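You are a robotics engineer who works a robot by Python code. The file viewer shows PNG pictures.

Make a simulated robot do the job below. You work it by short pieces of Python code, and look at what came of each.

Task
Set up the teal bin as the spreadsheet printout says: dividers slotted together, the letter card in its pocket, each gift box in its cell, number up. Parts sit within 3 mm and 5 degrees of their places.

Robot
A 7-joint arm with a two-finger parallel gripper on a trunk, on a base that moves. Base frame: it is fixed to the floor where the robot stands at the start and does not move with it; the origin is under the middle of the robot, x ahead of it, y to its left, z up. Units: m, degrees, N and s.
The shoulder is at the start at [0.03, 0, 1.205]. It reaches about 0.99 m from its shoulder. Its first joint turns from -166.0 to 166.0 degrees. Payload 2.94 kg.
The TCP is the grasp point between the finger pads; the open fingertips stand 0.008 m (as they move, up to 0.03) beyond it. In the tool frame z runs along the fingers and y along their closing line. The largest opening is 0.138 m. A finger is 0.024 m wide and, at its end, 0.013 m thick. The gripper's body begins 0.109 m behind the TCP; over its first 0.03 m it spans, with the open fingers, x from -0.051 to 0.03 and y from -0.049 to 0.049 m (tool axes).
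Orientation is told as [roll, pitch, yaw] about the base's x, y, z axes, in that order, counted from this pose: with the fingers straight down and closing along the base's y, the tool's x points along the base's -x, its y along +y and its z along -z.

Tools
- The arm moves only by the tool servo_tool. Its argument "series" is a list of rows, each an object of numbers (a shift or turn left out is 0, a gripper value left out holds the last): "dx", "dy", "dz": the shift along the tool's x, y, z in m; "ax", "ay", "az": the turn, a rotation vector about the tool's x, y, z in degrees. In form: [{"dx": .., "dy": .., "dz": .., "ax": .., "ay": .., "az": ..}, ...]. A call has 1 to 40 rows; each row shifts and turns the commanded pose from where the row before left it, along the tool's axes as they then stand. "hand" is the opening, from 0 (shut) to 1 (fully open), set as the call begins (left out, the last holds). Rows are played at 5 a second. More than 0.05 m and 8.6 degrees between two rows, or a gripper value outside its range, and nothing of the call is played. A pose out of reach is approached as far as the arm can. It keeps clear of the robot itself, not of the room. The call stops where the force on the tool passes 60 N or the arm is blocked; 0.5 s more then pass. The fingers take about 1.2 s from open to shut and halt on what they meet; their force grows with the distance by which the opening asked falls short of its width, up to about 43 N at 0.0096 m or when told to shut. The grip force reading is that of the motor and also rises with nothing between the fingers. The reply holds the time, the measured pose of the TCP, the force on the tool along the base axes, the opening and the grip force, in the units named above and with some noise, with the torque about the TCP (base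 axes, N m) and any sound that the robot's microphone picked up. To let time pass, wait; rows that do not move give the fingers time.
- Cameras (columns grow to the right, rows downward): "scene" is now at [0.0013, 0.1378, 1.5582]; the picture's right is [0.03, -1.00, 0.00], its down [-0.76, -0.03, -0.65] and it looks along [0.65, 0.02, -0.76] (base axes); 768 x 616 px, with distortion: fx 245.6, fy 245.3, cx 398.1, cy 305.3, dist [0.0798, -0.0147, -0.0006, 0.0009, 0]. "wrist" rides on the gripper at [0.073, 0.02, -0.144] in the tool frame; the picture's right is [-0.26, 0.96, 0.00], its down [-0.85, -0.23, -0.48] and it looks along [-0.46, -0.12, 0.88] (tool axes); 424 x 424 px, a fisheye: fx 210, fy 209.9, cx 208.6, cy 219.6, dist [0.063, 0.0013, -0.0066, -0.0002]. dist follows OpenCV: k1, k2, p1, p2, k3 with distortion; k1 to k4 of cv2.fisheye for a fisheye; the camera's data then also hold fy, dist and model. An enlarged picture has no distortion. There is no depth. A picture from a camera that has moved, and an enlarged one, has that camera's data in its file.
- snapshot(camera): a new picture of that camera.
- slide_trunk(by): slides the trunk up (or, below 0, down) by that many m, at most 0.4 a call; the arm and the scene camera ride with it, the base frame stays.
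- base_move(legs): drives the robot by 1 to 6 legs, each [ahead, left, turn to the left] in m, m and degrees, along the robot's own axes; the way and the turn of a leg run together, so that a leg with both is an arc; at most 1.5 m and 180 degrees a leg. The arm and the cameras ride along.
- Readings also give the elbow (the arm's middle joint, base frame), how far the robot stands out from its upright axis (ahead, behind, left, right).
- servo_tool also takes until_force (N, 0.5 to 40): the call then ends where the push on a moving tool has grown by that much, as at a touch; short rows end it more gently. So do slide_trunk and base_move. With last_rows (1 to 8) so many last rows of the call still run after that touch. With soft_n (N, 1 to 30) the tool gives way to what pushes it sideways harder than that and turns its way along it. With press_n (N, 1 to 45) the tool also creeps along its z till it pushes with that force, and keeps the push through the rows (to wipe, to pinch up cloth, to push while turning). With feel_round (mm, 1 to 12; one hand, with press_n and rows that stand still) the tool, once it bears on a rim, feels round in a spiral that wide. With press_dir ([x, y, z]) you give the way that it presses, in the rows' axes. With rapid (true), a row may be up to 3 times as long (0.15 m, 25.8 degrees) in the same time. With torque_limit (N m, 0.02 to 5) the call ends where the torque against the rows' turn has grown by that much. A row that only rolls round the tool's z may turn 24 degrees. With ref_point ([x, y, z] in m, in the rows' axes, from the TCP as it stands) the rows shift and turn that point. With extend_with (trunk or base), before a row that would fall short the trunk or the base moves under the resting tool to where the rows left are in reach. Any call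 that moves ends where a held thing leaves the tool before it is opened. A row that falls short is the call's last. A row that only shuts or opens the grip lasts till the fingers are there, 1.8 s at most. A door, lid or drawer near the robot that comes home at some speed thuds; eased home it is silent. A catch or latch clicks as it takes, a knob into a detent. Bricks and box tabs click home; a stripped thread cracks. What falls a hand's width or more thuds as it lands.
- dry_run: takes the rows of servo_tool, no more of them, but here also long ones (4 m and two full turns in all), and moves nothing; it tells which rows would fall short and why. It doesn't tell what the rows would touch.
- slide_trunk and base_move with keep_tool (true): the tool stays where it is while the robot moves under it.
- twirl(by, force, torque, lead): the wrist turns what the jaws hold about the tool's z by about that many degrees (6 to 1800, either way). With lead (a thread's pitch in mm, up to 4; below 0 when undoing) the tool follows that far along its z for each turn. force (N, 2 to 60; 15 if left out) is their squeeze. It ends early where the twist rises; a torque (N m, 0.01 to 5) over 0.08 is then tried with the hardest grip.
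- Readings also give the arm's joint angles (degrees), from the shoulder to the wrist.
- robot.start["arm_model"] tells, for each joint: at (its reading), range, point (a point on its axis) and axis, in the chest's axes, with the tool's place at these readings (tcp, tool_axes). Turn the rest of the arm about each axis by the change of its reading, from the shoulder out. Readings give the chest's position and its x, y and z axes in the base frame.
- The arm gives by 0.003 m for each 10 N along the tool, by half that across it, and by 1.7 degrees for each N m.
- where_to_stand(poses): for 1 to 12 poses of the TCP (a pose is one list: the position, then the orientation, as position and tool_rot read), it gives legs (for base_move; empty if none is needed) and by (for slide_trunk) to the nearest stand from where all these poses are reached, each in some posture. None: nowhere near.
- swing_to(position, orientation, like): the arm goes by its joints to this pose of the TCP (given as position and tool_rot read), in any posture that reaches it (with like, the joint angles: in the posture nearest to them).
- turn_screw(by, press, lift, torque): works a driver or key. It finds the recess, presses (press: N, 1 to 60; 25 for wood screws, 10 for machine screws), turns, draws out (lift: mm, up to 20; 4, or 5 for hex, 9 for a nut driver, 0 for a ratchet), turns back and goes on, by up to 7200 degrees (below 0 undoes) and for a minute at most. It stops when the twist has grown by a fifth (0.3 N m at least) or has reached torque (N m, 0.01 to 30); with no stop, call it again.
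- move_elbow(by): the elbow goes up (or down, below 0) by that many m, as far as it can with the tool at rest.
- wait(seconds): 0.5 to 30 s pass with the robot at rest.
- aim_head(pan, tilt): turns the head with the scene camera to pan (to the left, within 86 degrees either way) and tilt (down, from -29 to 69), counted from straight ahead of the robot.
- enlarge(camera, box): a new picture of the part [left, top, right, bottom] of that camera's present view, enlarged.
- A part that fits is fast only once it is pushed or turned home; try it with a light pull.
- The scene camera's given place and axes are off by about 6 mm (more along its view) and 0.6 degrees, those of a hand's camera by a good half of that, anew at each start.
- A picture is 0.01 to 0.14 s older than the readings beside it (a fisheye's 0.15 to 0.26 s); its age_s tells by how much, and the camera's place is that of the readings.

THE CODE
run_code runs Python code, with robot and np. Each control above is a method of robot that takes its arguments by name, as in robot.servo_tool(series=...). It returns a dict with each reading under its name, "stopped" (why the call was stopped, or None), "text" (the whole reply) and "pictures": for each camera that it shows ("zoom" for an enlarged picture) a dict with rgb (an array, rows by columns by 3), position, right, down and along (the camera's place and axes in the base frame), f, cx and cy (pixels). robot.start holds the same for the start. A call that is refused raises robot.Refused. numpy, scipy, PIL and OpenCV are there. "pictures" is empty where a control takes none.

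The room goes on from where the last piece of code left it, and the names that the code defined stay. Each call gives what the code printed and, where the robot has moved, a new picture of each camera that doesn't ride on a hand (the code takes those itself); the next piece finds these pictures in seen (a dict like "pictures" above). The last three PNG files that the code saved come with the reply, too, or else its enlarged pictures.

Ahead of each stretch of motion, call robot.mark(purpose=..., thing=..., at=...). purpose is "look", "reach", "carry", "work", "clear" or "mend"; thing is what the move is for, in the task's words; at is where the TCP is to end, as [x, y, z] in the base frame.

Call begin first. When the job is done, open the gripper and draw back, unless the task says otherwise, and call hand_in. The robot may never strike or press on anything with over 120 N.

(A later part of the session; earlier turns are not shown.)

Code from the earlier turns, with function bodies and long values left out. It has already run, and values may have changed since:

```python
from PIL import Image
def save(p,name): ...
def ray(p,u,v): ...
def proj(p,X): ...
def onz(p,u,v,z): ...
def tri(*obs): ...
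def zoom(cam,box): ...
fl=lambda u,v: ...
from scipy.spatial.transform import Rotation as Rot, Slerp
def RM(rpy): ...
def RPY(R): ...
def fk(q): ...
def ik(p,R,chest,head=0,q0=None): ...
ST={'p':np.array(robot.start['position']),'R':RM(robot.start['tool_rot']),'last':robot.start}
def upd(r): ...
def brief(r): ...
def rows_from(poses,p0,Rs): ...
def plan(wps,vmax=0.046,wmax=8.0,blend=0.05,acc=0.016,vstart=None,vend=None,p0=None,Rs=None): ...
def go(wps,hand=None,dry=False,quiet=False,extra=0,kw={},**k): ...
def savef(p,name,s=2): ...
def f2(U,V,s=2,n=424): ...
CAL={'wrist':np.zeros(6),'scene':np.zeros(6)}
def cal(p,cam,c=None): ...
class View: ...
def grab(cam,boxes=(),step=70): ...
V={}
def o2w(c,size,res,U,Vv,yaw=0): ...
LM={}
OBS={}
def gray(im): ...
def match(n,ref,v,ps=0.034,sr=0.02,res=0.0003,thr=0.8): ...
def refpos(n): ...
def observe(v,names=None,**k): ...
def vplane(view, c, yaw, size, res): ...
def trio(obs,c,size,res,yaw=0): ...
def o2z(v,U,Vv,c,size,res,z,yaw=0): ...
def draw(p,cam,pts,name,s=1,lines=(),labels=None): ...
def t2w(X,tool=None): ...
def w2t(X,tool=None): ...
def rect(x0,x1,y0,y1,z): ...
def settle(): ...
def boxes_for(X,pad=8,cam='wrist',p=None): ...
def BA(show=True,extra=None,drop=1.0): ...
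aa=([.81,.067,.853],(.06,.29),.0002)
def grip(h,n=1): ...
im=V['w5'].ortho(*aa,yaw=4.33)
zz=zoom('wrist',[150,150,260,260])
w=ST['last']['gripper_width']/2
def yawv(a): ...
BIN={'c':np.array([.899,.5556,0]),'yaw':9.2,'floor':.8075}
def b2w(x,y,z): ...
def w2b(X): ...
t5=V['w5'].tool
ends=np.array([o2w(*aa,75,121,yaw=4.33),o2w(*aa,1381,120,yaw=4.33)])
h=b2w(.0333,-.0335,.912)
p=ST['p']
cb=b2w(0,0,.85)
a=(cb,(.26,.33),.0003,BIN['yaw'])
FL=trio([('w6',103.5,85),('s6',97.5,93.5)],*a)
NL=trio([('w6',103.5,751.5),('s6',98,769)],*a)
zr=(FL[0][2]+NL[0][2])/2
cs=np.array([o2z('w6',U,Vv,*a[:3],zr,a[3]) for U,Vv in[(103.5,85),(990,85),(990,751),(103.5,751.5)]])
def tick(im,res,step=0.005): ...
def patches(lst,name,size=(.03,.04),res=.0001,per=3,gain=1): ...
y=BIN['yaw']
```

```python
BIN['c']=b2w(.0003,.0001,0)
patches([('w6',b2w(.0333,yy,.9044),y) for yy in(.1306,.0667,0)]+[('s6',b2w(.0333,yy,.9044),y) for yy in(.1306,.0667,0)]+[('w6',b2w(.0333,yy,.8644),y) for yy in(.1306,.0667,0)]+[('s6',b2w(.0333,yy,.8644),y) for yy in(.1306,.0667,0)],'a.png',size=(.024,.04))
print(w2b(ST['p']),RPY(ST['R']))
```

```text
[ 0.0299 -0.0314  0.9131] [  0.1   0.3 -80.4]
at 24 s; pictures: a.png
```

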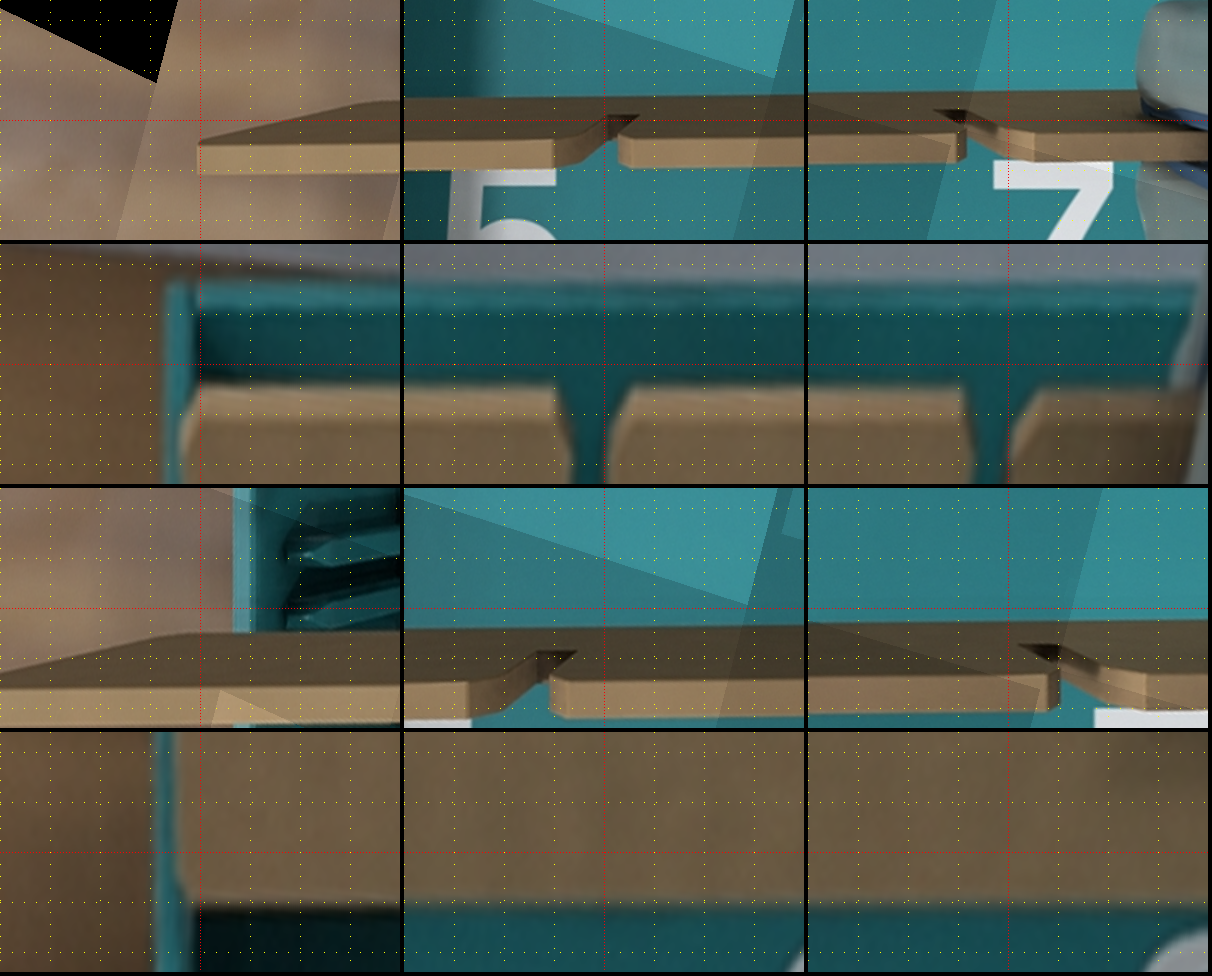

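```python
def rel(): return (w2b(ST['p'])*1000).round(1),RPY(ST['R']).round(2)
tx,ty=.03235,-.0326;ori=[-.2,0,-80.95]
go([(b2w(tx,ty,.904),ori,.01),(b2w(tx,ty,.898),ori,.005)],blend=.003,extra=1);print(rel())
```

```text
t 25.4 pos [0.9389, 0.5305, 0.8977] rot [0.1, -0.3, -81.0] F [0.3, -0.5, 0.2] T [-0.02, 0.0, -0.01] w 0.0027 g 39.9 stop None
   | joints allow a turn about the tool's z of: [100.0, -270.0]
   err mm [-1.1  1.  -0.3] rows 4
(array([ 31.5, -31.4, 897.7]), array([  0.1,  -0.3, -81. ]))
at 25 s; pictures: scene
```

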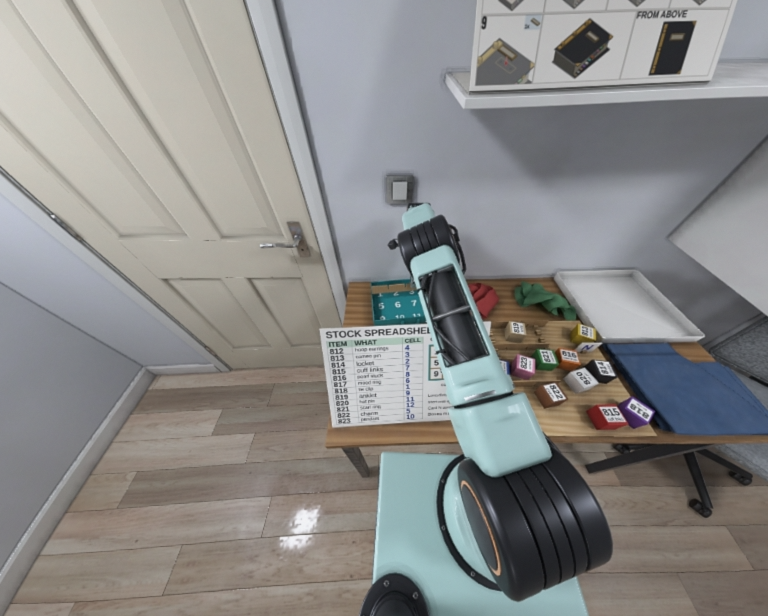

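```python
ori=RPY(ST['R']).tolist()
go([(b2w(tx,ty,.893),ori,.004),(b2w(tx,ty,.851),ori,.005)],blend=.002,kw=dict(until_force=4));print(rel())
brief(settle())
V['w7']=grab('wrist',[[120,0,260,200]],step=80);save(V['w7'].tiles[0],'a.png')
V['s7']=grab('scene',[[362,265,452,330]],step=90)
patches([('w7',b2w(.0333,yy,.846),y) for yy in(.1306,.0667,0)]+[('s7',b2w(.0333,yy,.846),y) for yy in(.1306,.0667,0)],'b.png',size=(.03,.04),gain=1.4)
save(V['s7'].tiles[1],'c.png')
```

```text
t 27.3 pos [0.9404, 0.5266, 0.8761] rot [0.0, -0.3, -81.1] F [0.1, 0.0, 0.2] T [0.03, 0.06, -0.01] w 0.0027 g 39.7 stop stopped in row 7: the force on the tool changed by as much as was asked; the commanded pose now lies on the row's line, as far along as the tool got
   | joints allow a turn about the tool's z of: [100.0, -270.0]
   | stopped in row 7: the force on the tool changed by as much as was asked; the commanded pose now lies on the row's line, as far along as the tool got
   err mm [ 0.4 -2.9 25.1] rows 10
(array([ 32.3, -35.5, 876.1]), array([ -0. ,  -0.3, -81.1]))
t 27.8 pos [0.9404, 0.5266, 0.8761] rot [0.1, -0.3, -81.0] F [-0.1, 1.3, 0.0] T [0.0, 0.0, -0.05] w 0.0027 g 40.0 stop None
   | mean force: [-0.13, 1.15, -0.08]
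at 28 s; pictures: scene, a.png, b.png, c.png
```

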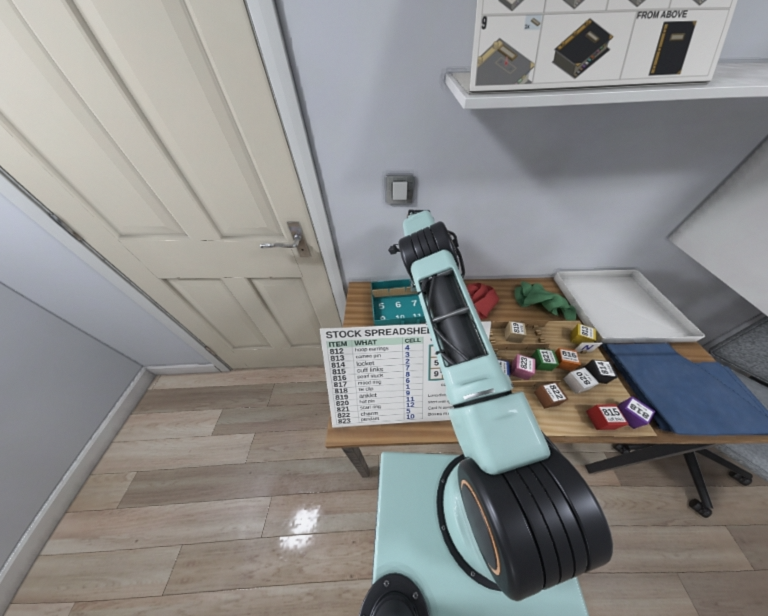

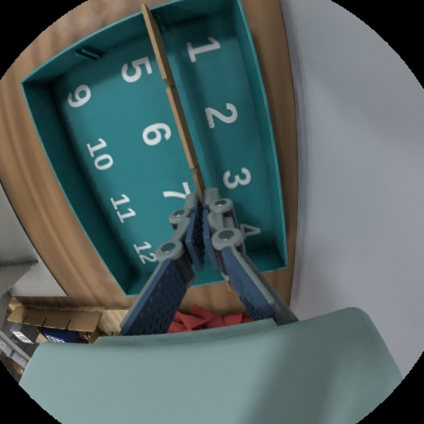

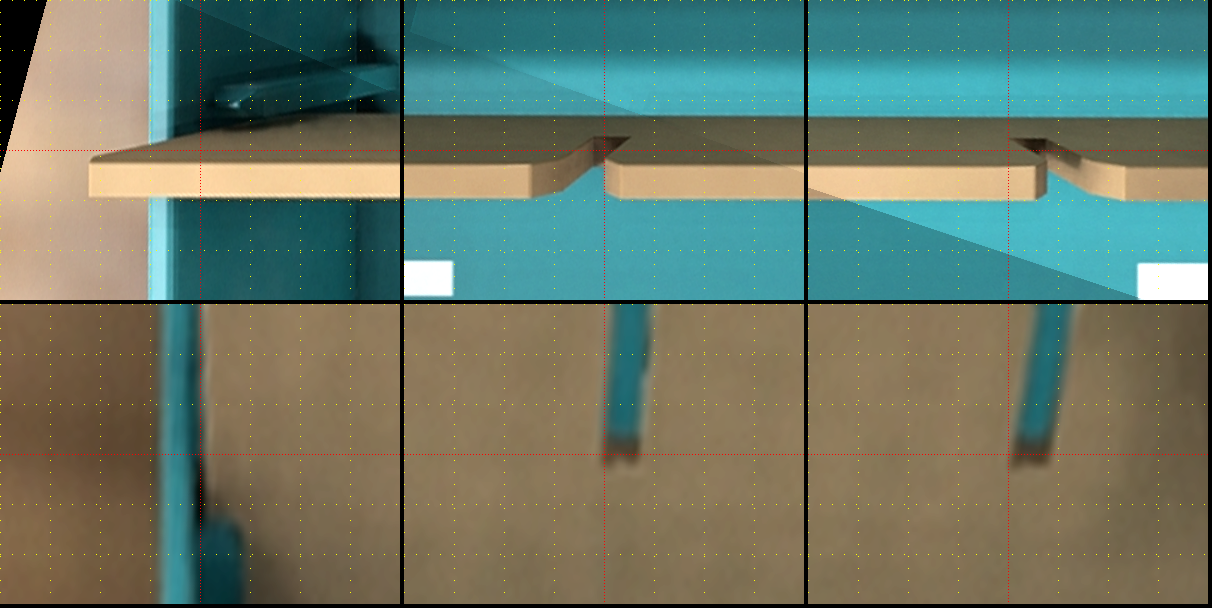

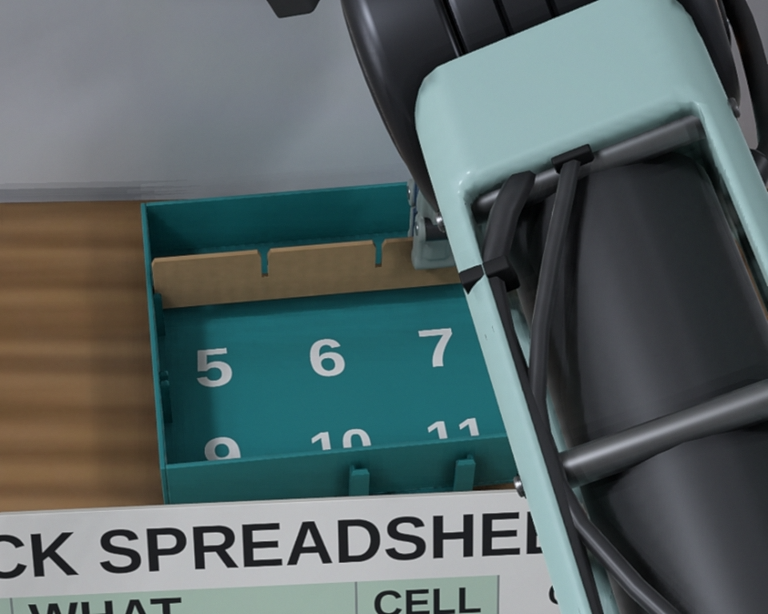

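```python
print(robot.dry_run(series=[dict(dy=0.5)])['text'])
ori=RPY(ST['R']).tolist()
go([(b2w(.0323,-.0335,.872),ori,.004),(b2w(.0323,-.0335,.851),ori,.005)],blend=.002,kw=dict(until_force=5));print(rel())
brief(settle())
V['w7']=grab('wrist',[[120,0,260,200],[190,230,270,300]],step=80);save(V['w7'].tiles[0],'a.png')
V['s7']=grab('scene',[[362,265,452,330]],step=90)
patches([('w7',b2w(.0333,yy,.846),y) for yy in(.1306,0,-.1306)]+[('s7',b2w(.0333,yy,.846),y) for yy in(.1306,.0667,0)],'b.png',size=(.03,.04),gain=1.4)
save(V['s7'].tiles[1],'c.png')
```

```text
would fall short: row 1 (row 1: the arm is stretched; short by 0.468 m and 0.0 degrees; no clear posture reaches the last pose from here; it does with the base 0.6 m ahead and 0.0 to the left; with extend_with the robot looks for a place from which the rows are in reach)
t 29.7 pos [0.9393, 0.5288, 0.8553] rot [0.1, -0.4, -81.0] F [-0.3, 0.0, 1.1] T [0.06, 0.03, 0.01] w 0.0027 g 39.8 stop stopped in row 6: the force on the tool changed by as much as was asked; the commanded pose now lies on the row's line, as far along as the tool got
   | joints allow a turn about the tool's z of: [100.0, -270.0]
   | stopped in row 6: the force on the tool changed by as much as was asked; the commanded pose now lies on the row's line, as far along as the tool got
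   err mm [-0.7  0.2  4.3] rows 6
(array([ 31.6, -33.2, 855.3]), array([  0.1,  -0.4, -81. ]))
t 30.2 pos [0.9393, 0.5288, 0.8553] rot [0.1, -0.4, -81.0] F [0.7, -0.4, 0.2] T [0.03, -0.01, 0.02] w 0.0027 g 39.5 stop None
   | mean force: [0.14, -0.03, 0.23]
at 30 s; pictures: scene, a.png, b.png, c.png
```

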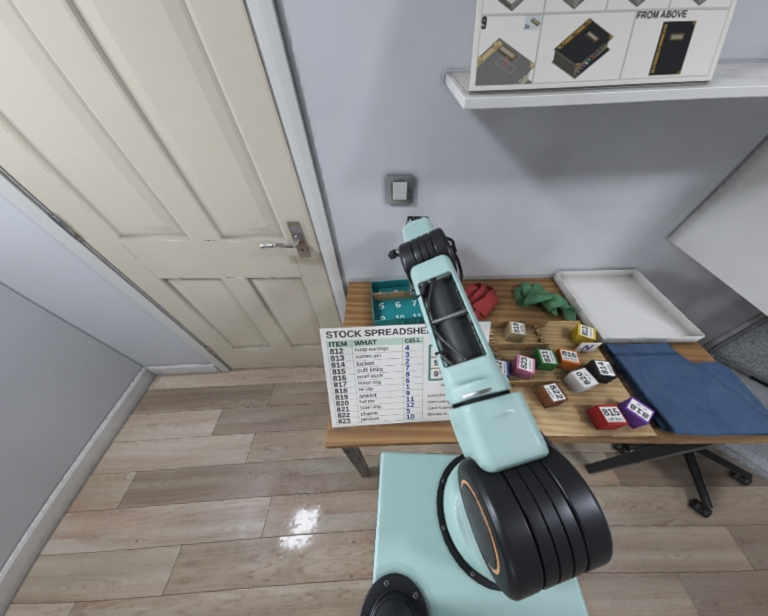

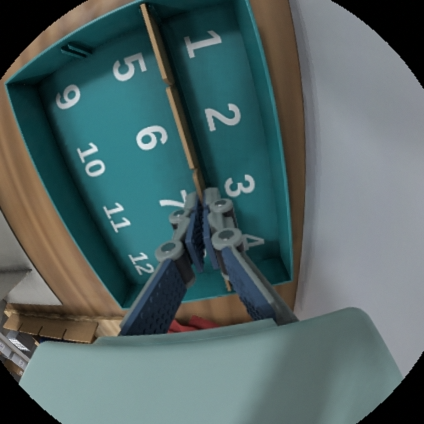

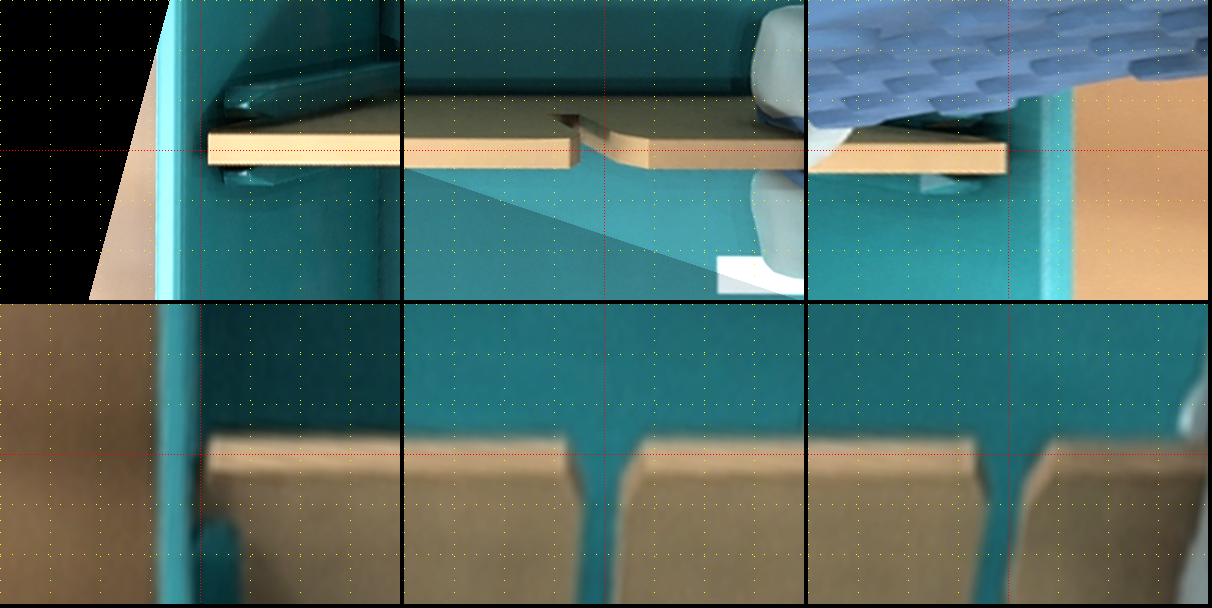

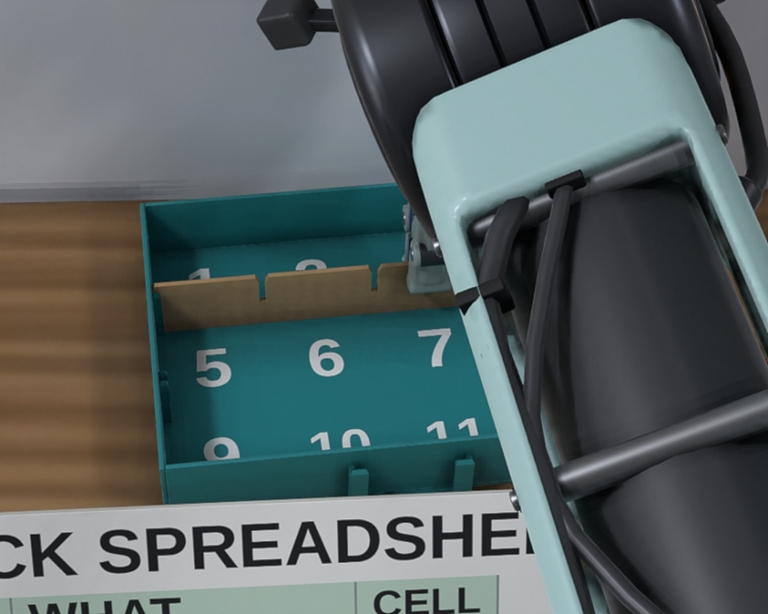

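```python
bb=([.598,.3125,.851],(.30,.08),.00025)
Image.fromarray(np.hstack([tick(V[v].ortho(*bb,yaw=4.2),.00025,.01) for v in('w3','s0','w0','s3')])).save('a.png')
Image.fromarray(V['w3'].ortho([.64,.125,.861],(.46,.48),.0004)).save('b.png')
ch=ST['last']['chest position']
for p,o in [([.662,.317,.862],[0,-15,-175.8]),([.662,.317,.93],[0,-15,-175.8]),(b2w(-.0333,.064,.856),[0,-15,-80.8])]:
    q,e,pts=ik(p,RM(o),ch);print(q,e,pts[3],pts[5])
print(ST['last']['text'])
```

```text
[ 13.6  47.6  -0.  105.8  -6.9  41.1 168. ] 0.0 [0.5501 0.3662 1.4224] [0.7322 0.3222 1.1247]
[ 13.6  38.8  -0.  107.2  -6.1  48.4 166.8] 0.0 [0.5145 0.3748 1.4639] [0.7322 0.3222 1.1927]
[-23.3  65.9  -0.   64.7 -18.   54.5 115.3] 0.0 [0.5839 0.5697 1.3205] [0.8484 0.6838 1.1187]
clock: 30.2
position: [0.9393, 0.5288, 0.8553]
tool_rot: [0.1, -0.4, -81.0]
ft_force: [0.7, -0.4, 0.2]
mean force: [0.14, -0.03, 0.23]
torque: [0.03, -0.01, 0.02]
gripper_width: 0.0027
grip_force: 39.5
joint angles: [-16.8, 75.8, -23.3, 45.6, 25.4, 62.2, 79.4]
elbow: [0.6129, 0.5234, 1.2661]
trunk travel left (down, up): [-0.425, 0.028]
robot x, y, heading: [0.2373, 0.4342, -0.1]
stands out: [0.752, 0.283, 0.283, 0.283]
chest position: [0.2393, 0.434, 1.2048]
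chest axes: [[1.0, 0.0015, 0.0], [-0.0015, 1.0, 0.0], [0.0, 0.0, 1.0]]
head pan, tilt: [2.0, 49.4]
at 30 s; pictures: a.png, b.png
```

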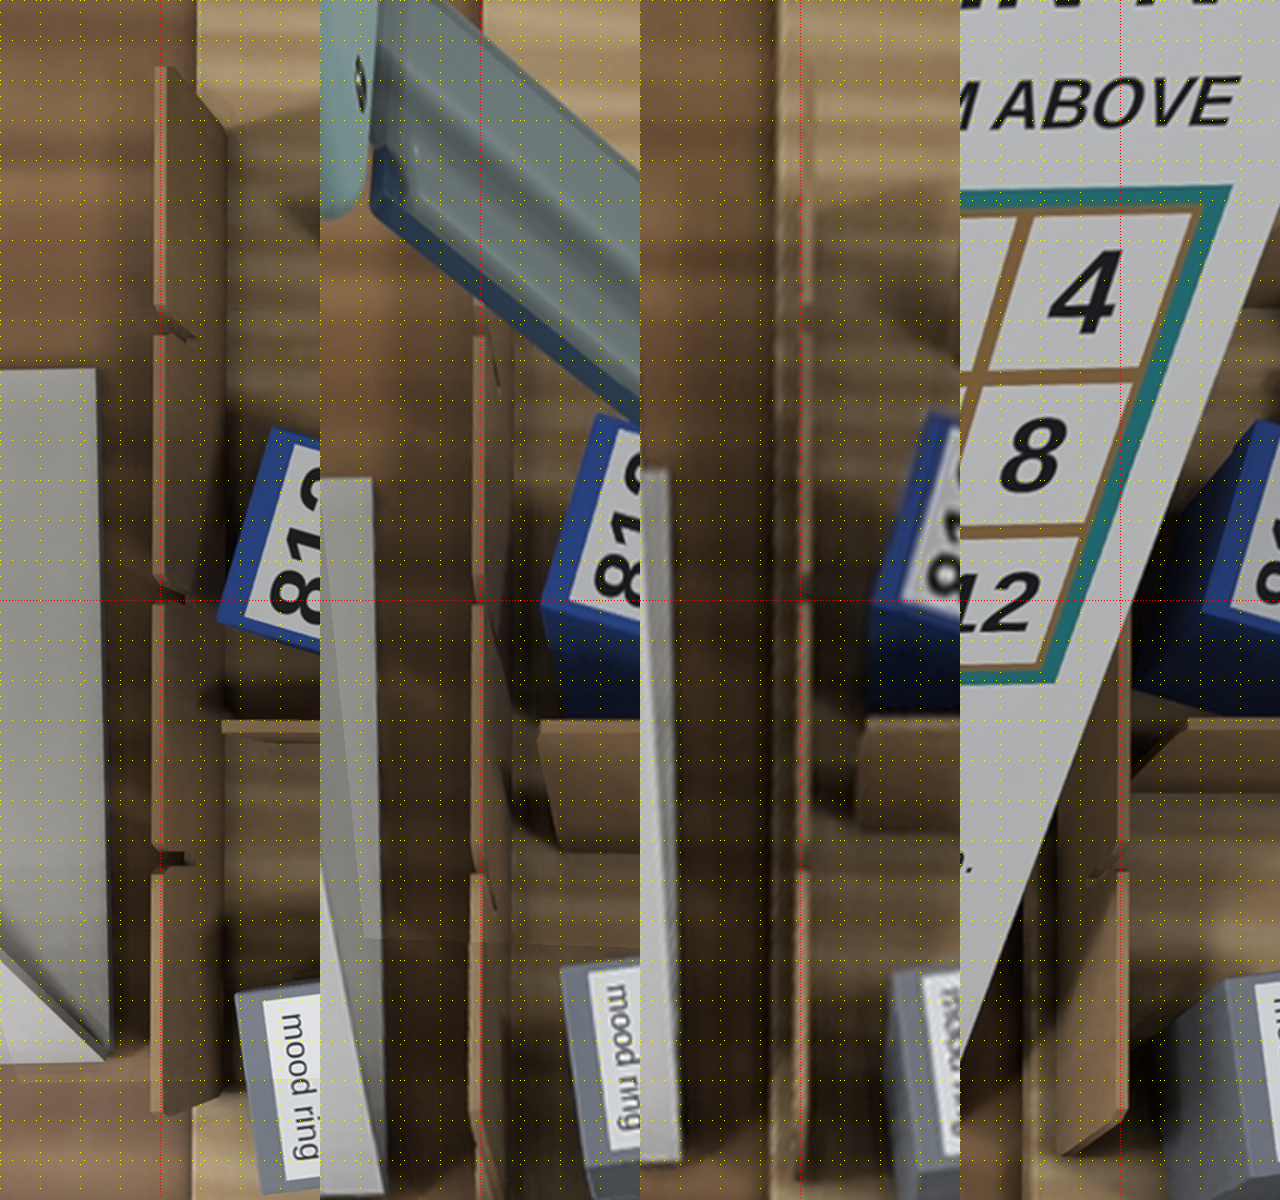

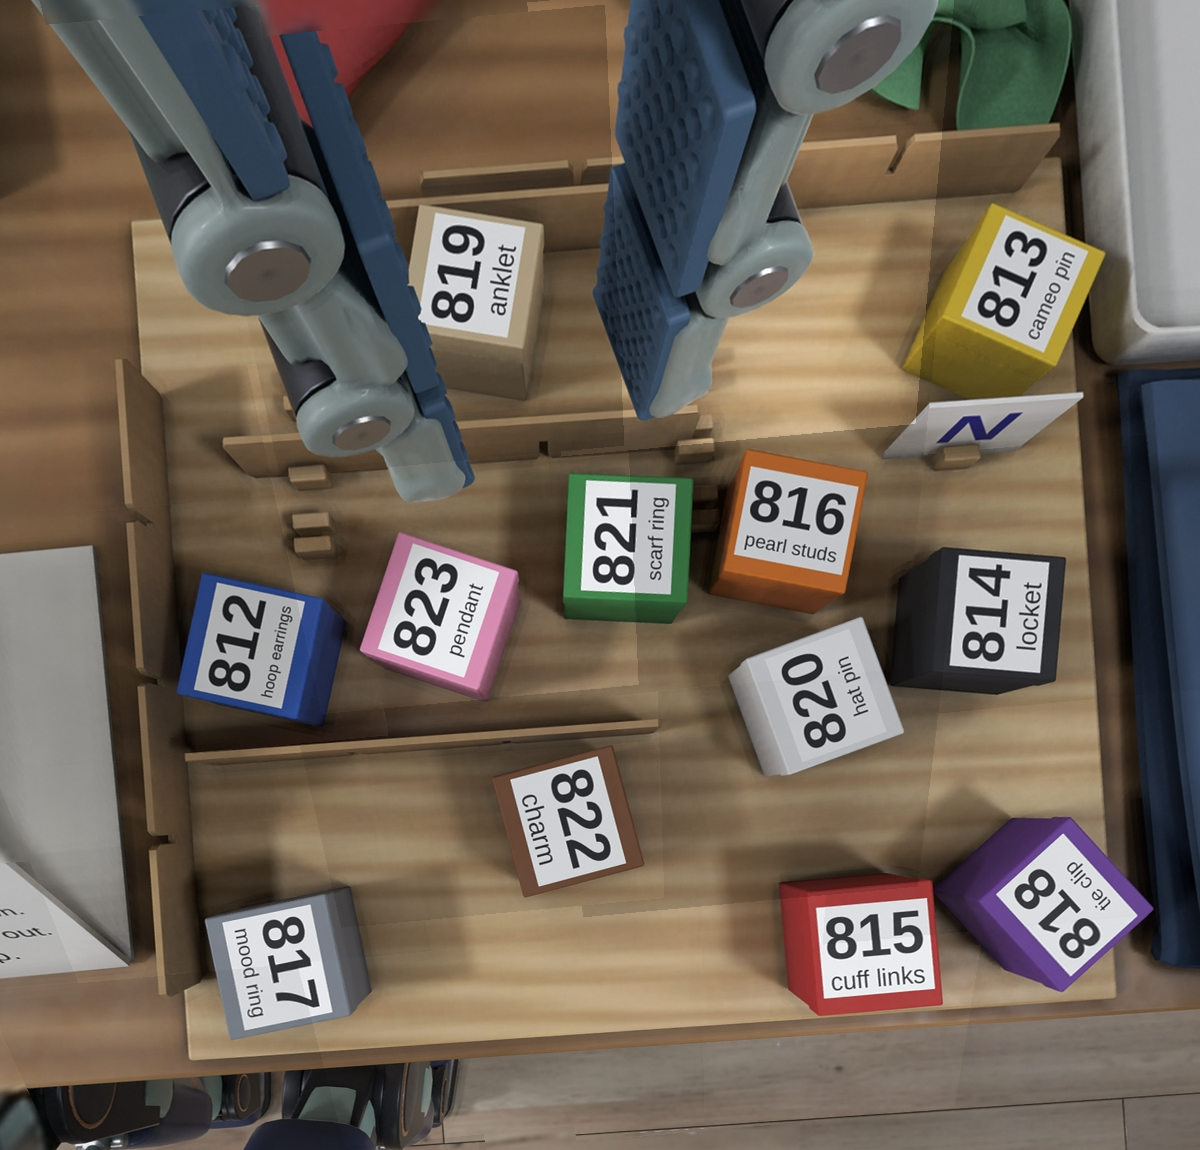

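```python
oo=([.64,.125,.861],(.46,.48),.0004)
CN={'812':[(202,574),(324,597),(301,716),(177,692)],'823':[(399,533),(519,570),(481,688),(361,651)],'821':[(568,474),(693,478),(689,602),(564,598)],'816':[(746,449),(866,471),(845,589),(725,568)],
'814':[(944,549),(1065,558),(1055,682),(935,673)],'820':[(745,659),(863,617),(903,734),(786,774)],'822':[(492,776),(611,745),(643,866),(523,897)],'817':[(205,917),(326,894),(350,1015),(229,1039)],
'815':[(811,891),(935,881),(943,1005),(819,1015)],'818':[(1066,820),(1153,909),(1063,991),(977,903)],'813':[(993,204),(1105,251),(1058,365),(945,318)],'819':[(420,206),(545,222),(528,348),(404,332)]}
BOX={}
for n,cn in CN.items():
    z=LM[n][2];P=np.array([o2z('w3',*q,*oo,z) for q in cn]);c=P.mean(0)
    u=(P[0]+P[1]-P[2]-P[3])/2;v=(P[0]+P[3]-P[1]-P[2])/2
    yw=(np.degrees(np.arctan2(u[1],u[0]))+np.degrees(np.arctan2(v[1],v[0]))-90)/2
    BOX[n]=dict(c=c,yaw=yw,s=(np.linalg.norm(u)+np.linalg.norm(v))/2);print(n,c,round(yw,1),np.linalg.norm(u).round(4),np.linalg.norm(v).round(4))
BOARD=0.8115
OBST={}
def obb(c,yaw,h,R=None): return (np.array(c,float),Rot.from_euler('z',yaw,degrees=True).as_matrix() if R is None else R,np.array(h,float))
def setbox(n): b=BOX[n];OBST[n]=obb([b['c'][0],b['c'][1],b['c'][2]-.026],b['yaw'],[b['s']/2,b['s']/2,.026])
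for n in BOX: setbox(n)
sBR=np.array([.4766,.3363,.804]);sTR=np.array([.6253,.3513,1.066]);sTL=np.array([.5878,.770,1.066])
e1=(sTL-sTR)/np.linalg.norm(sTL-sTR);e2=sTR-sBR;e2-=e1*(e1@e2);L2=np.linalg.norm(e2);e2/=L2
OBST['sheet']=obb((sBR+sTL)/2,0,[.213,L2/2+.002,.004],np.stack([e1,e2,np.cross(e1,e2)],1))
OBST['wall']=obb([1.045+.1,.59+.007,1.2],4.2,[.1,1,1]);OBST['switch']=obb([1.04,.588,1.2],4.2,[.008,.05,.05]);OBST['shelf']=obb([.98,-.015,1.5],4.2,[.125,.49,.065])
def plate(c,yaw,L): return obb([c[0],c[1],.832],yaw,[L/2,.0015,.02])
OBST['long2']=plate([.6006,.3124],4,.261);OBST['shortF']=plate([.5745,.1965],94.3,.194);OBST['shortM']=plate([.706,.178],94.3,.194);OBST['shortB']=plate([.798,.151],94.3,.194)
OBST['card']=obb([.705,-.032,.835],4.3,[.001,.031,.024])
def grid(x0,x1,y0,y1,z0,z1,s=.006):
    g=np.meshgrid(*[np.linspace(a,b,max(2,int(abs(b-a)/s)+2)) for a,b in((x0,x1),(y0,y1),(z0,z1))],indexing='ij');P=np.stack([k.ravel() for k in g],1)
    m=np.isclose(P[:,0],x0)|np.isclose(P[:,0],x1)|np.isclose(P[:,1],y0)|np.isclose(P[:,1],y1)|np.isclose(P[:,2],z0)|np.isclose(P[:,2],z1);return P[m]
def handpts(w):
    h=w/2;F=[grid(-.012,.012,h,h+.013,.006,.029,.003),grid(-.016,.016,h+.003,h+.02,-.008,.008,.004),grid(-.013,.013,h,h+.018,-.03,-.008),grid(-.017,.017,h+.003,h+.024,-.045,-.025)]
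    for t in np.linspace(0,1,8): yy=(h+.02)*(1-t)+.046*t;F.append(grid(-.014,.014,yy-.015,yy,-.045-.064*t,-.046-.064*t,.01))
    F=np.vstack(F);F=np.vstack([F,F*[1,-1,1]])
    a=np.linspace(0,2*np.pi,24,endpoint=False)
    Wr=np.vstack([np.stack([r*np.cos(a),r*np.sin(a),z+0*a],1) for z,r in[(-.18,.045),(-.2,.047),(-.22,.055),(-.245,.068),(-.272,.072),(-.3,.068),(-.33,.04)]])
    return {'fing':F,'body':np.vstack([grid(-.051,.03,-.049,.049,-.175,-.109,.01),grid(.03,.103,0,.045,-.178,-.135,.01),Wr])}
def dist(P,o):
    c,R,h=o;d=np.abs((P-c)@R)-h;return np.linalg.norm(np.maximum(d,0),axis=1)+np.minimum(d.max(1),0)
def clear(poses,w,skip=(),held=None,lim=.02,show=True):
    H=handpts(w);out={}
    if held is not None: H['held']=held
    for i,(p,R) in enumerate(poses):
        for k,P in H.items():
            Wp=P@R.T+p
            for n,o in OBST.items():
                if n in skip: continue
                if k!='body' and np.linalg.norm(o[0]-p)>np.linalg.norm(o[2])+.3: continue
                d=dist(Wp,o).min()
                if d<out.get((k,n),(9,0))[0]: out[k,n]=(d,i)
    out={k:(round(d*1000,1),i) for k,(d,i) in out.items() if d<lim}
    if show: print('clear mm',sorted(out.items(),key=lambda t:t[1]),'of',len(poses))
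    return out
o2=[0,-15,-176.0];g2=np.array([.6647,.3169,.862]);p=ST['p']
wps=[([p[0],p[1],.925],None,.03),(g2+[.03,.002,.07],o2),(g2+[.008,.0005,.045],o2,.02)]
ps,_=plan(wps,blend=.035);clear(ps+[(g2,RM(o2))],.018,lim=.04);go(wps,dry=True,blend=.035)
```

```text
812 [0.6124 0.2652 0.8583] -11.1 0.0487 0.0505
823 [0.6249 0.1884 0.8644] -17.4 0.0491 0.0498
821 [0.6547 0.1133 0.8605] -1.8 0.0497 0.0501
816 [0.6629 0.046  0.8586] -10.1 0.0485 0.0491
814 [ 0.6233 -0.0344  0.8624] -4.3 0.0495 0.0481
820 [0.5917 0.0343 0.8583] 19.2 0.0495 0.0502
822 [0.5414 0.1379 0.8623] 14.6 0.0499 0.0492
817 [0.4832 0.254  0.8603] 11.1 0.0496 0.0494
815 [0.4911 0.0152 0.8648] 4.2 0.0492 0.0493
818 [ 0.5076 -0.0606  0.862 ] -46.5 0.0485 0.0494
813 [ 0.7561 -0.0454  0.8607] -22.6 0.0495 0.0488
819 [0.7569 0.1748 0.8647] -7.4 0.0504 0.0497
clear mm [(('fing', 'long2'), (np.float64(7.5), 17)), (('fing', '812'), (np.float64(8.0), 17)), (('fing', 'shortM'), (np.float64(21.6), 17)), (('body', 'switch'), (np.float64(25.7), 1)), (('body', 'sheet'), (np.float64(29.5), 16)), (('body', 'wall'), (np.float64(39.0), 0))] of 18
17 rows
every row is in reach
at 30 s; pictures: scene
```

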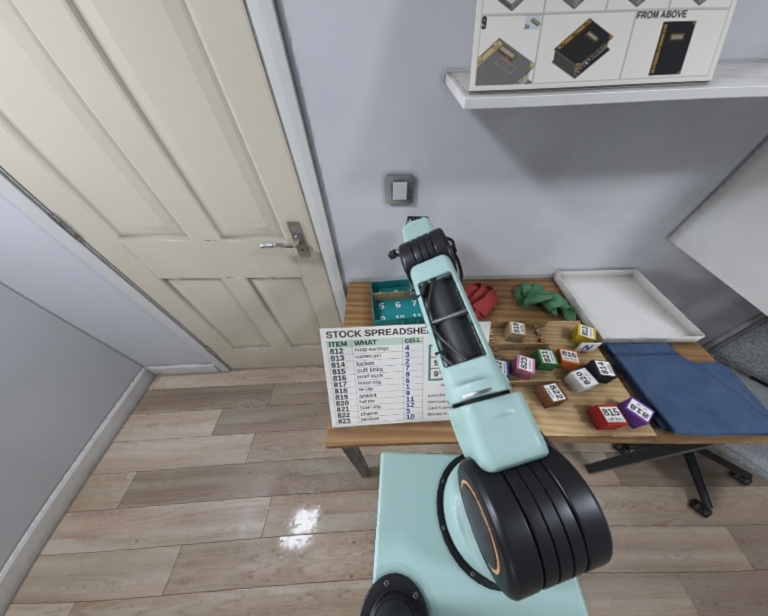

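```python
ST['cp']=ST['p']+[.001,0,0];ST['cR']=RM(RPY(ST['R'])+[-.1,.1,-.1]);LOG=[]
def go(wps,hand=None,dry=False,quiet=False,extra=0,kw={},alpha=.25,**k):
    poses,yaw=plan(wps,p0=ST['cp'],Rs=ST['cR'],**k)
    rows=rows_from(poses,ST['cp'],ST['cR'])+[dict(dx=0.)]*extra
    if dry:
        print(len(rows),'rows',robot.dry_run(series=rows[:40])['text']);return poses
    allp=[(ST['cp'],ST['cR'])]+poses+[poses[-1]]*extra;end=poses[-1]
    for i in range(0,len(rows),40):
        a=dict(series=rows[i:i+40],**kw)
        if hand is not None and i==0: a['hand']=float(hand)
        r=upd(robot.servo_tool(**a))
        if r['stopped']:
            import re
            m=re.search(r'row (\d+)',r['stopped']);j=i+int(m.group(1)) if m else len(poses)
            best=(9,None)
            for q in range(max(1,j-3),min(j,len(allp)-1)+1):
                a0,a1=allp[q-1][0],allp[q][0];d=a1-a0;t=np.clip((ST['p']-a0)@d/max(d@d,1e-12),0,1);e=np.linalg.norm(a0+t*d-ST['p'])
                if e<best[0]: best=(e,(a0+t*d,allp[q][1]))
            end=best[1] if best[0]<.006 else (ST['p'],ST['R']);break
    ep=ST['p']-end[0];er=Rot.from_matrix(ST['R']@end[1].T).as_rotvec()
    LOG.append((end[0],ep,np.degrees(er)))
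    if np.linalg.norm(ep)>.008: alpha=1
    ST['cp']=end[0]+alpha*ep;ST['cR']=Rot.from_rotvec(alpha*er).as_matrix()@end[1]
    ST['yaw']=yaw if not r['stopped'] else ST.get('yaw',yaw)
    if not quiet: brief(r); print('   err mm',(ep*1000).round(1),'deg',np.degrees(er).round(2),'rows',len(rows))
    return r
def brief(r):
    print('t',r['clock'],'pos',r['position'],'rot',r['tool_rot'],'F',r.get('mean force',r['ft_force']),'T',r['torque'],'w',r['gripper_width'],'g',r['grip_force'],'stop',(r['stopped'] or '')[:70])
    for l in r['text'].split('\n'):
        if not any(l.startswith(k) for k in('clock','position','tool_rot','ft_force','torque','gripper_width','grip_force','chest axes','head pan','trunk travel','stands out','chest position','robot x','elbow','joint angles','joints allow','mean force','stopped in row')): print('   |',l)
robot.mark(purpose='clear',thing='long divider seated in the far ribs',at=[float(p[0]),float(p[1]),.925])
grip(0.14)
robot.mark(purpose='reach',thing='second long divider (left side of the board)',at=g2.tolist())
go(wps,blend=.035);brief(settle());print(ST['last']['joint angles'])
V['w8']=grab('wrist',[[60,20,330,320]],step=100);save(V['w8'].tiles[0],'a.png')
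V['s8']=grab('scene',[[362,265,452,330]],step=90);save(V['s8'].tiles[1],'c.png')
observe('w8',[n for n in LM if n[0]=='8'],thr=.93);BA()
Image.fromarray(tick(V['w8'].ortho([.6006,.3124,.851],(.08,.30),.00025,yaw=94),.00025,.005)).save('b.png')
```

```text
t 31.0 pos [0.9392, 0.5289, 0.8552] rot [0.1, -0.5, -81.5] F [0.01, -0.22, 0.42] T [0.01, 0.03, -0.02] w 0.0204 g 0.0 stop 
t 34.8 pos [0.671, 0.3183, 0.9088] rot [0.0, -15.2, -176.2] F [0.6, 0.2, 1.0] T [-0.01, 0.01, -0.02] w 0.0204 g 0.2 stop 
   err mm [-1.7  0.9  1.8] deg [-0.01  0.2  -0.2 ] rows 17
t 35.3 pos [0.6709, 0.3183, 0.9089] rot [0.0, -15.4, -176.2] F [0.14, 0.42, 0.21] T [0.0, 0.0, -0.03] w 0.0204 g 0.0 stop 
[-21.1, 53.9, -46.2, 104.8, 38.2, 55.6, 132.3]
w8 823:0.99 819:0.99
wrist [ 3.4 -4.8 10.1] [-0.13  0.   -0.37] sd [0.3 1.2 1.8] [0.05 0.05 0.05]
scene [ 2.5 -1.1 10.5] [-0.11  0.36 -0.18] sd [1.  2.  1.5] [0.08 0.06 0.06]
  s0 14 0.04 0.02 [ 0.0003 -0.0003 -0.0001] [ 0.01  0.02 -0.01]
  s3 15 0.05 0.02 [-0.0001  0.0002  0.0001] [-0.01 -0.01  0.01]
  s6 6 0.04 0.02 [-0.0002  0.0001  0.0001] [-0.   -0.01  0.  ]
  w0 10 0.09 0.03 [ 0.0001 -0.     -0.0001] [ 0.    0.04 -0.01]
  w3 20 0.1 0.03 [-0.0002 -0.0001  0.0002] [ 0.02 -0.04  0.  ]
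  w4 8 0.05 0.02 [ 0.0001 -0.     -0.0001] [-0.   -0.01 -0.  ]
  w6 7 0.03 0.01 [ 0.      0.0001 -0.    ] [-0.01  0.01  0.  ]
  w8 2 0.02 0.02 [-0.      0.0001  0.0001] [-0.01 -0.01  0.01]
{'812': [0.6114, 0.2653, 0.8481], '823': [0.6263, 0.1878, 0.8542], '821': [0.656, 0.1126, 0.8503], '816': [0.6621, 0.0454, 0.8484], '814': [0.6228, -0.0347, 0.8523], '820': [0.5926, 0.0337, 0.8481], '822': [0.5431, 0.1367, 0.8521], '817': [0.4855, 0.253, 0.8502], '815': [0.4917, 0.0154, 0.8547], '818': [0.5105, -0.0613, 0.8517], '813': [0.7574, -0.0459, 0.8505], '819': [0.7585, 0.1731, 0.8545], 'n1': [0.9529, 0.6654, 0.7957], 'n2': [0.9633, 0.5999, 0.7957], 'n3': [0.9744, 0.5329, 0.7957], 'n4': [0.9942, 0.4627, 0.7957], 'n5': [0.8872, 0.655, 0.7957], 'n6': [0.8976, 0.5885, 0.7957], 'n7': [0.9082, 0.5233, 0.7957], 'n8': [0.9267, 0.4531, 0.7957]} sd [0.5 0.4 2.3]
at 35 s; pictures: scene, a.png, c.png, b.png
```

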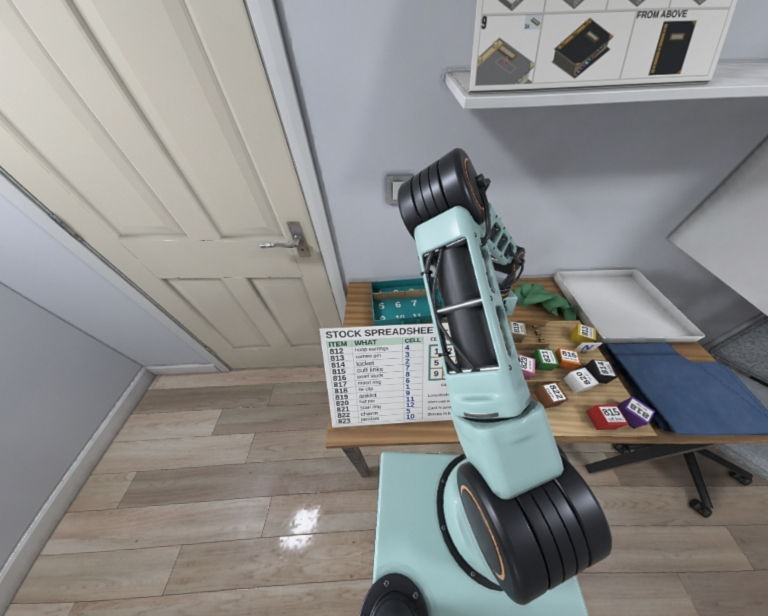

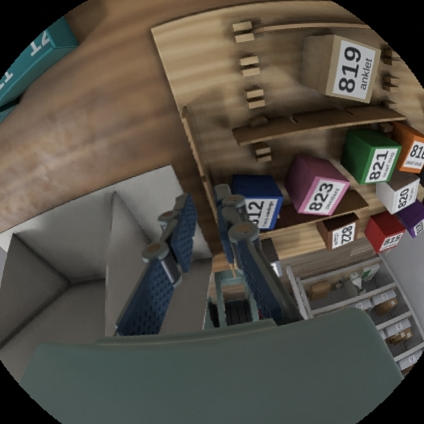

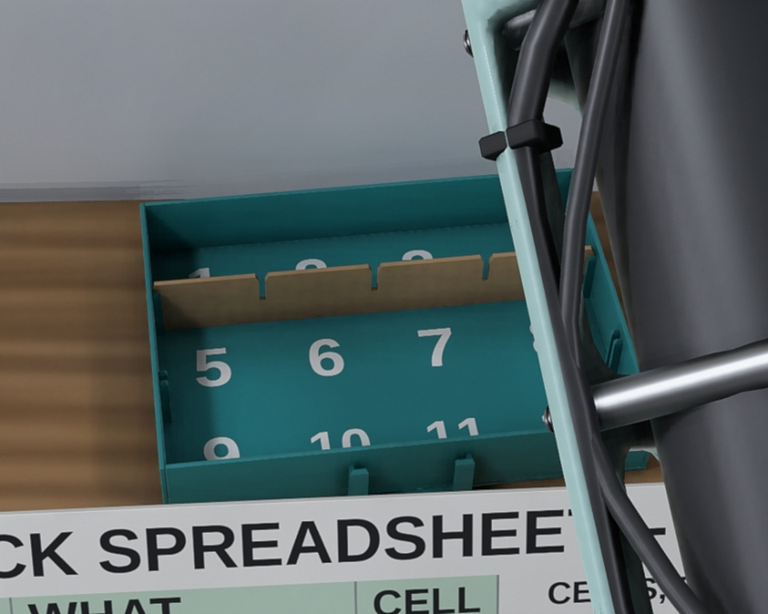

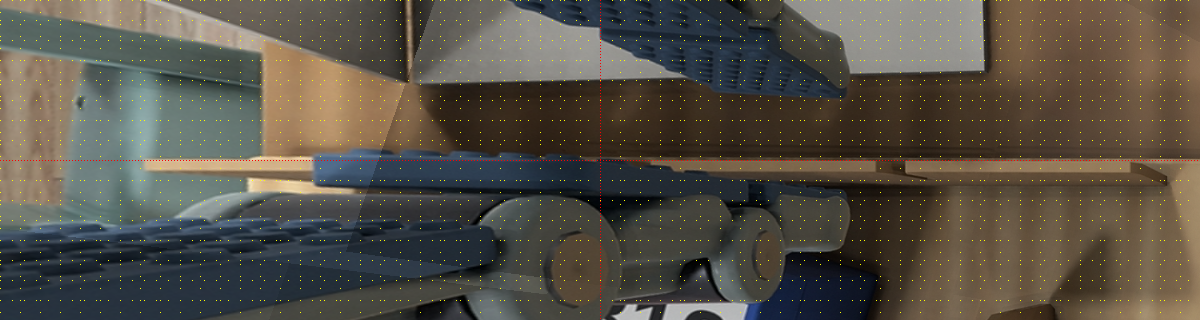

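```python
o8={k:OBS.pop(k) for k in list(OBS) if k[1]=='w8'}
CAL['wrist']=np.r_[.0032,-.0003,.0009,np.radians([-.14,.02,-.41])];CAL['scene']=np.r_[.0025,-.007,.0023,np.radians([-.08,.34,-.2])]
for n in LM: LM[n]=LM[n]+[0,0,.0102]
BA()
for n in [n for n in LM if n[0]=='8']:
    keep=LM[n];LM[n]=refpos(n);X,s=match(n,'w3','w8',thr=.5)
    if X is not None: print(n,round(s,2),((X-LM[n])*1000).round(1))
    LM[n]=keep
p8=V['w8'].tiles[0];print(w2t(p8['position']),p8['age_s'],[w2t(V[v].tiles[0]['position'],V[v].tool) for v in('w3','w4','w6')])
Image.fromarray(np.vstack([tick(V[v].ortho([.6006,.3124,.852],(.06,.30),.00025,yaw=94),.00025,.005) for v in('w8','w3')])).save('b.png')
Image.fromarray(np.hstack([tick(V[v].ortho([.74,.22,.8115],(.22,.26),.0004),.0004,.02) for v in('w8','w4')])).save('a.png')
zz=zoom('wrist',[160,160,240,240]);w=ST['last']['gripper_width']/2
draw(zz,'wrist',t2w([[0,0,0]]),'c.png',2,[t2w(rect(-.012,.012,s*w,s*(w+.013),.028)) for s in(1,-1)])
```

```text
wrist [ 3.2 -0.3  0.9] [-0.14  0.02 -0.41] sd [0.5 1.6 2.9] [0.06 0.06 0.06]
scene [ 2.5 -7.   2.3] [-0.08  0.34 -0.2 ] sd [1.1 2.5 2.6] [0.09 0.06 0.07]
  s0 14 0.04 0.02 [ 0.0004 -0.0003 -0.0001] [ 0.01  0.03 -0.01]
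  s3 15 0.06 0.02 [-0.0001  0.0002  0.    ] [-0.01 -0.01  0.01]
  s6 6 0.04 0.03 [-0.0002  0.0001  0.0001] [-0.   -0.01  0.  ]
  w0 10 0.09 0.03 [ 0.0001 -0.     -0.0001] [ 0.01  0.04 -0.01]
  w3 20 0.09 0.03 [-0.0001 -0.0001  0.0002] [ 0.01 -0.03  0.02]
  w4 8 0.04 0.02 [ 0.      0.0001 -0.0001] [-0.02 -0.01 -0.01]
  w6 7 0.03 0.02 [-0.      0.     -0.0001] [-0. -0. -0.]
{'812': [0.6111, 0.2654, 0.8583], '823': [0.626, 0.1879, 0.8644], '821': [0.6557, 0.1127, 0.8605], '816': [0.6619, 0.0454, 0.8586], '814': [0.6227, -0.0347, 0.8624], '820': [0.5924, 0.0337, 0.8583], '822': [0.5429, 0.1367, 0.8623], '817': [0.4852, 0.2531, 0.8603], '815': [0.4915, 0.0154, 0.8648], '818': [0.5103, -0.0613, 0.862], '813': [0.7573, -0.0458, 0.8607], '819': [0.7582, 0.1732, 0.8647], 'n1': [0.9526, 0.6658, 0.8059], 'n2': [0.963, 0.6003, 0.8059], 'n3': [0.9742, 0.5333, 0.8059], 'n4': [0.9941, 0.4631, 0.8059], 'n5': [0.8869, 0.6554, 0.8059], 'n6': [0.8974, 0.5889, 0.8059], 'n7': [0.908, 0.5236, 0.8059], 'n8': [0.9265, 0.4534, 0.8059]} sd [0.5 0.5 3.3]
812 0.75 [ 3.7 -0.4  0. ]
823 0.99 [3.9 0.  0. ]
821 0.9 [4.8 1.4 0. ]
814 0.83 [-2.7 16.8  0. ]
820 0.88 [5.6 2.7 0. ]
822 0.8 [4.9 0.7 0. ]
815 0.7 [8.3 4.6 0. ]
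819 0.99 [3.3 0.  0. ]
[[ 0.0744  0.0196 -0.1441]] 0.229 [array([[ 0.0718,  0.02  , -0.1447]]), array([[ 0.0728,  0.0195, -0.145 ]]), array([[ 0.0725,  0.0198, -0.1429]])]
at 35 s; pictures: b.png, a.png, c.png
```

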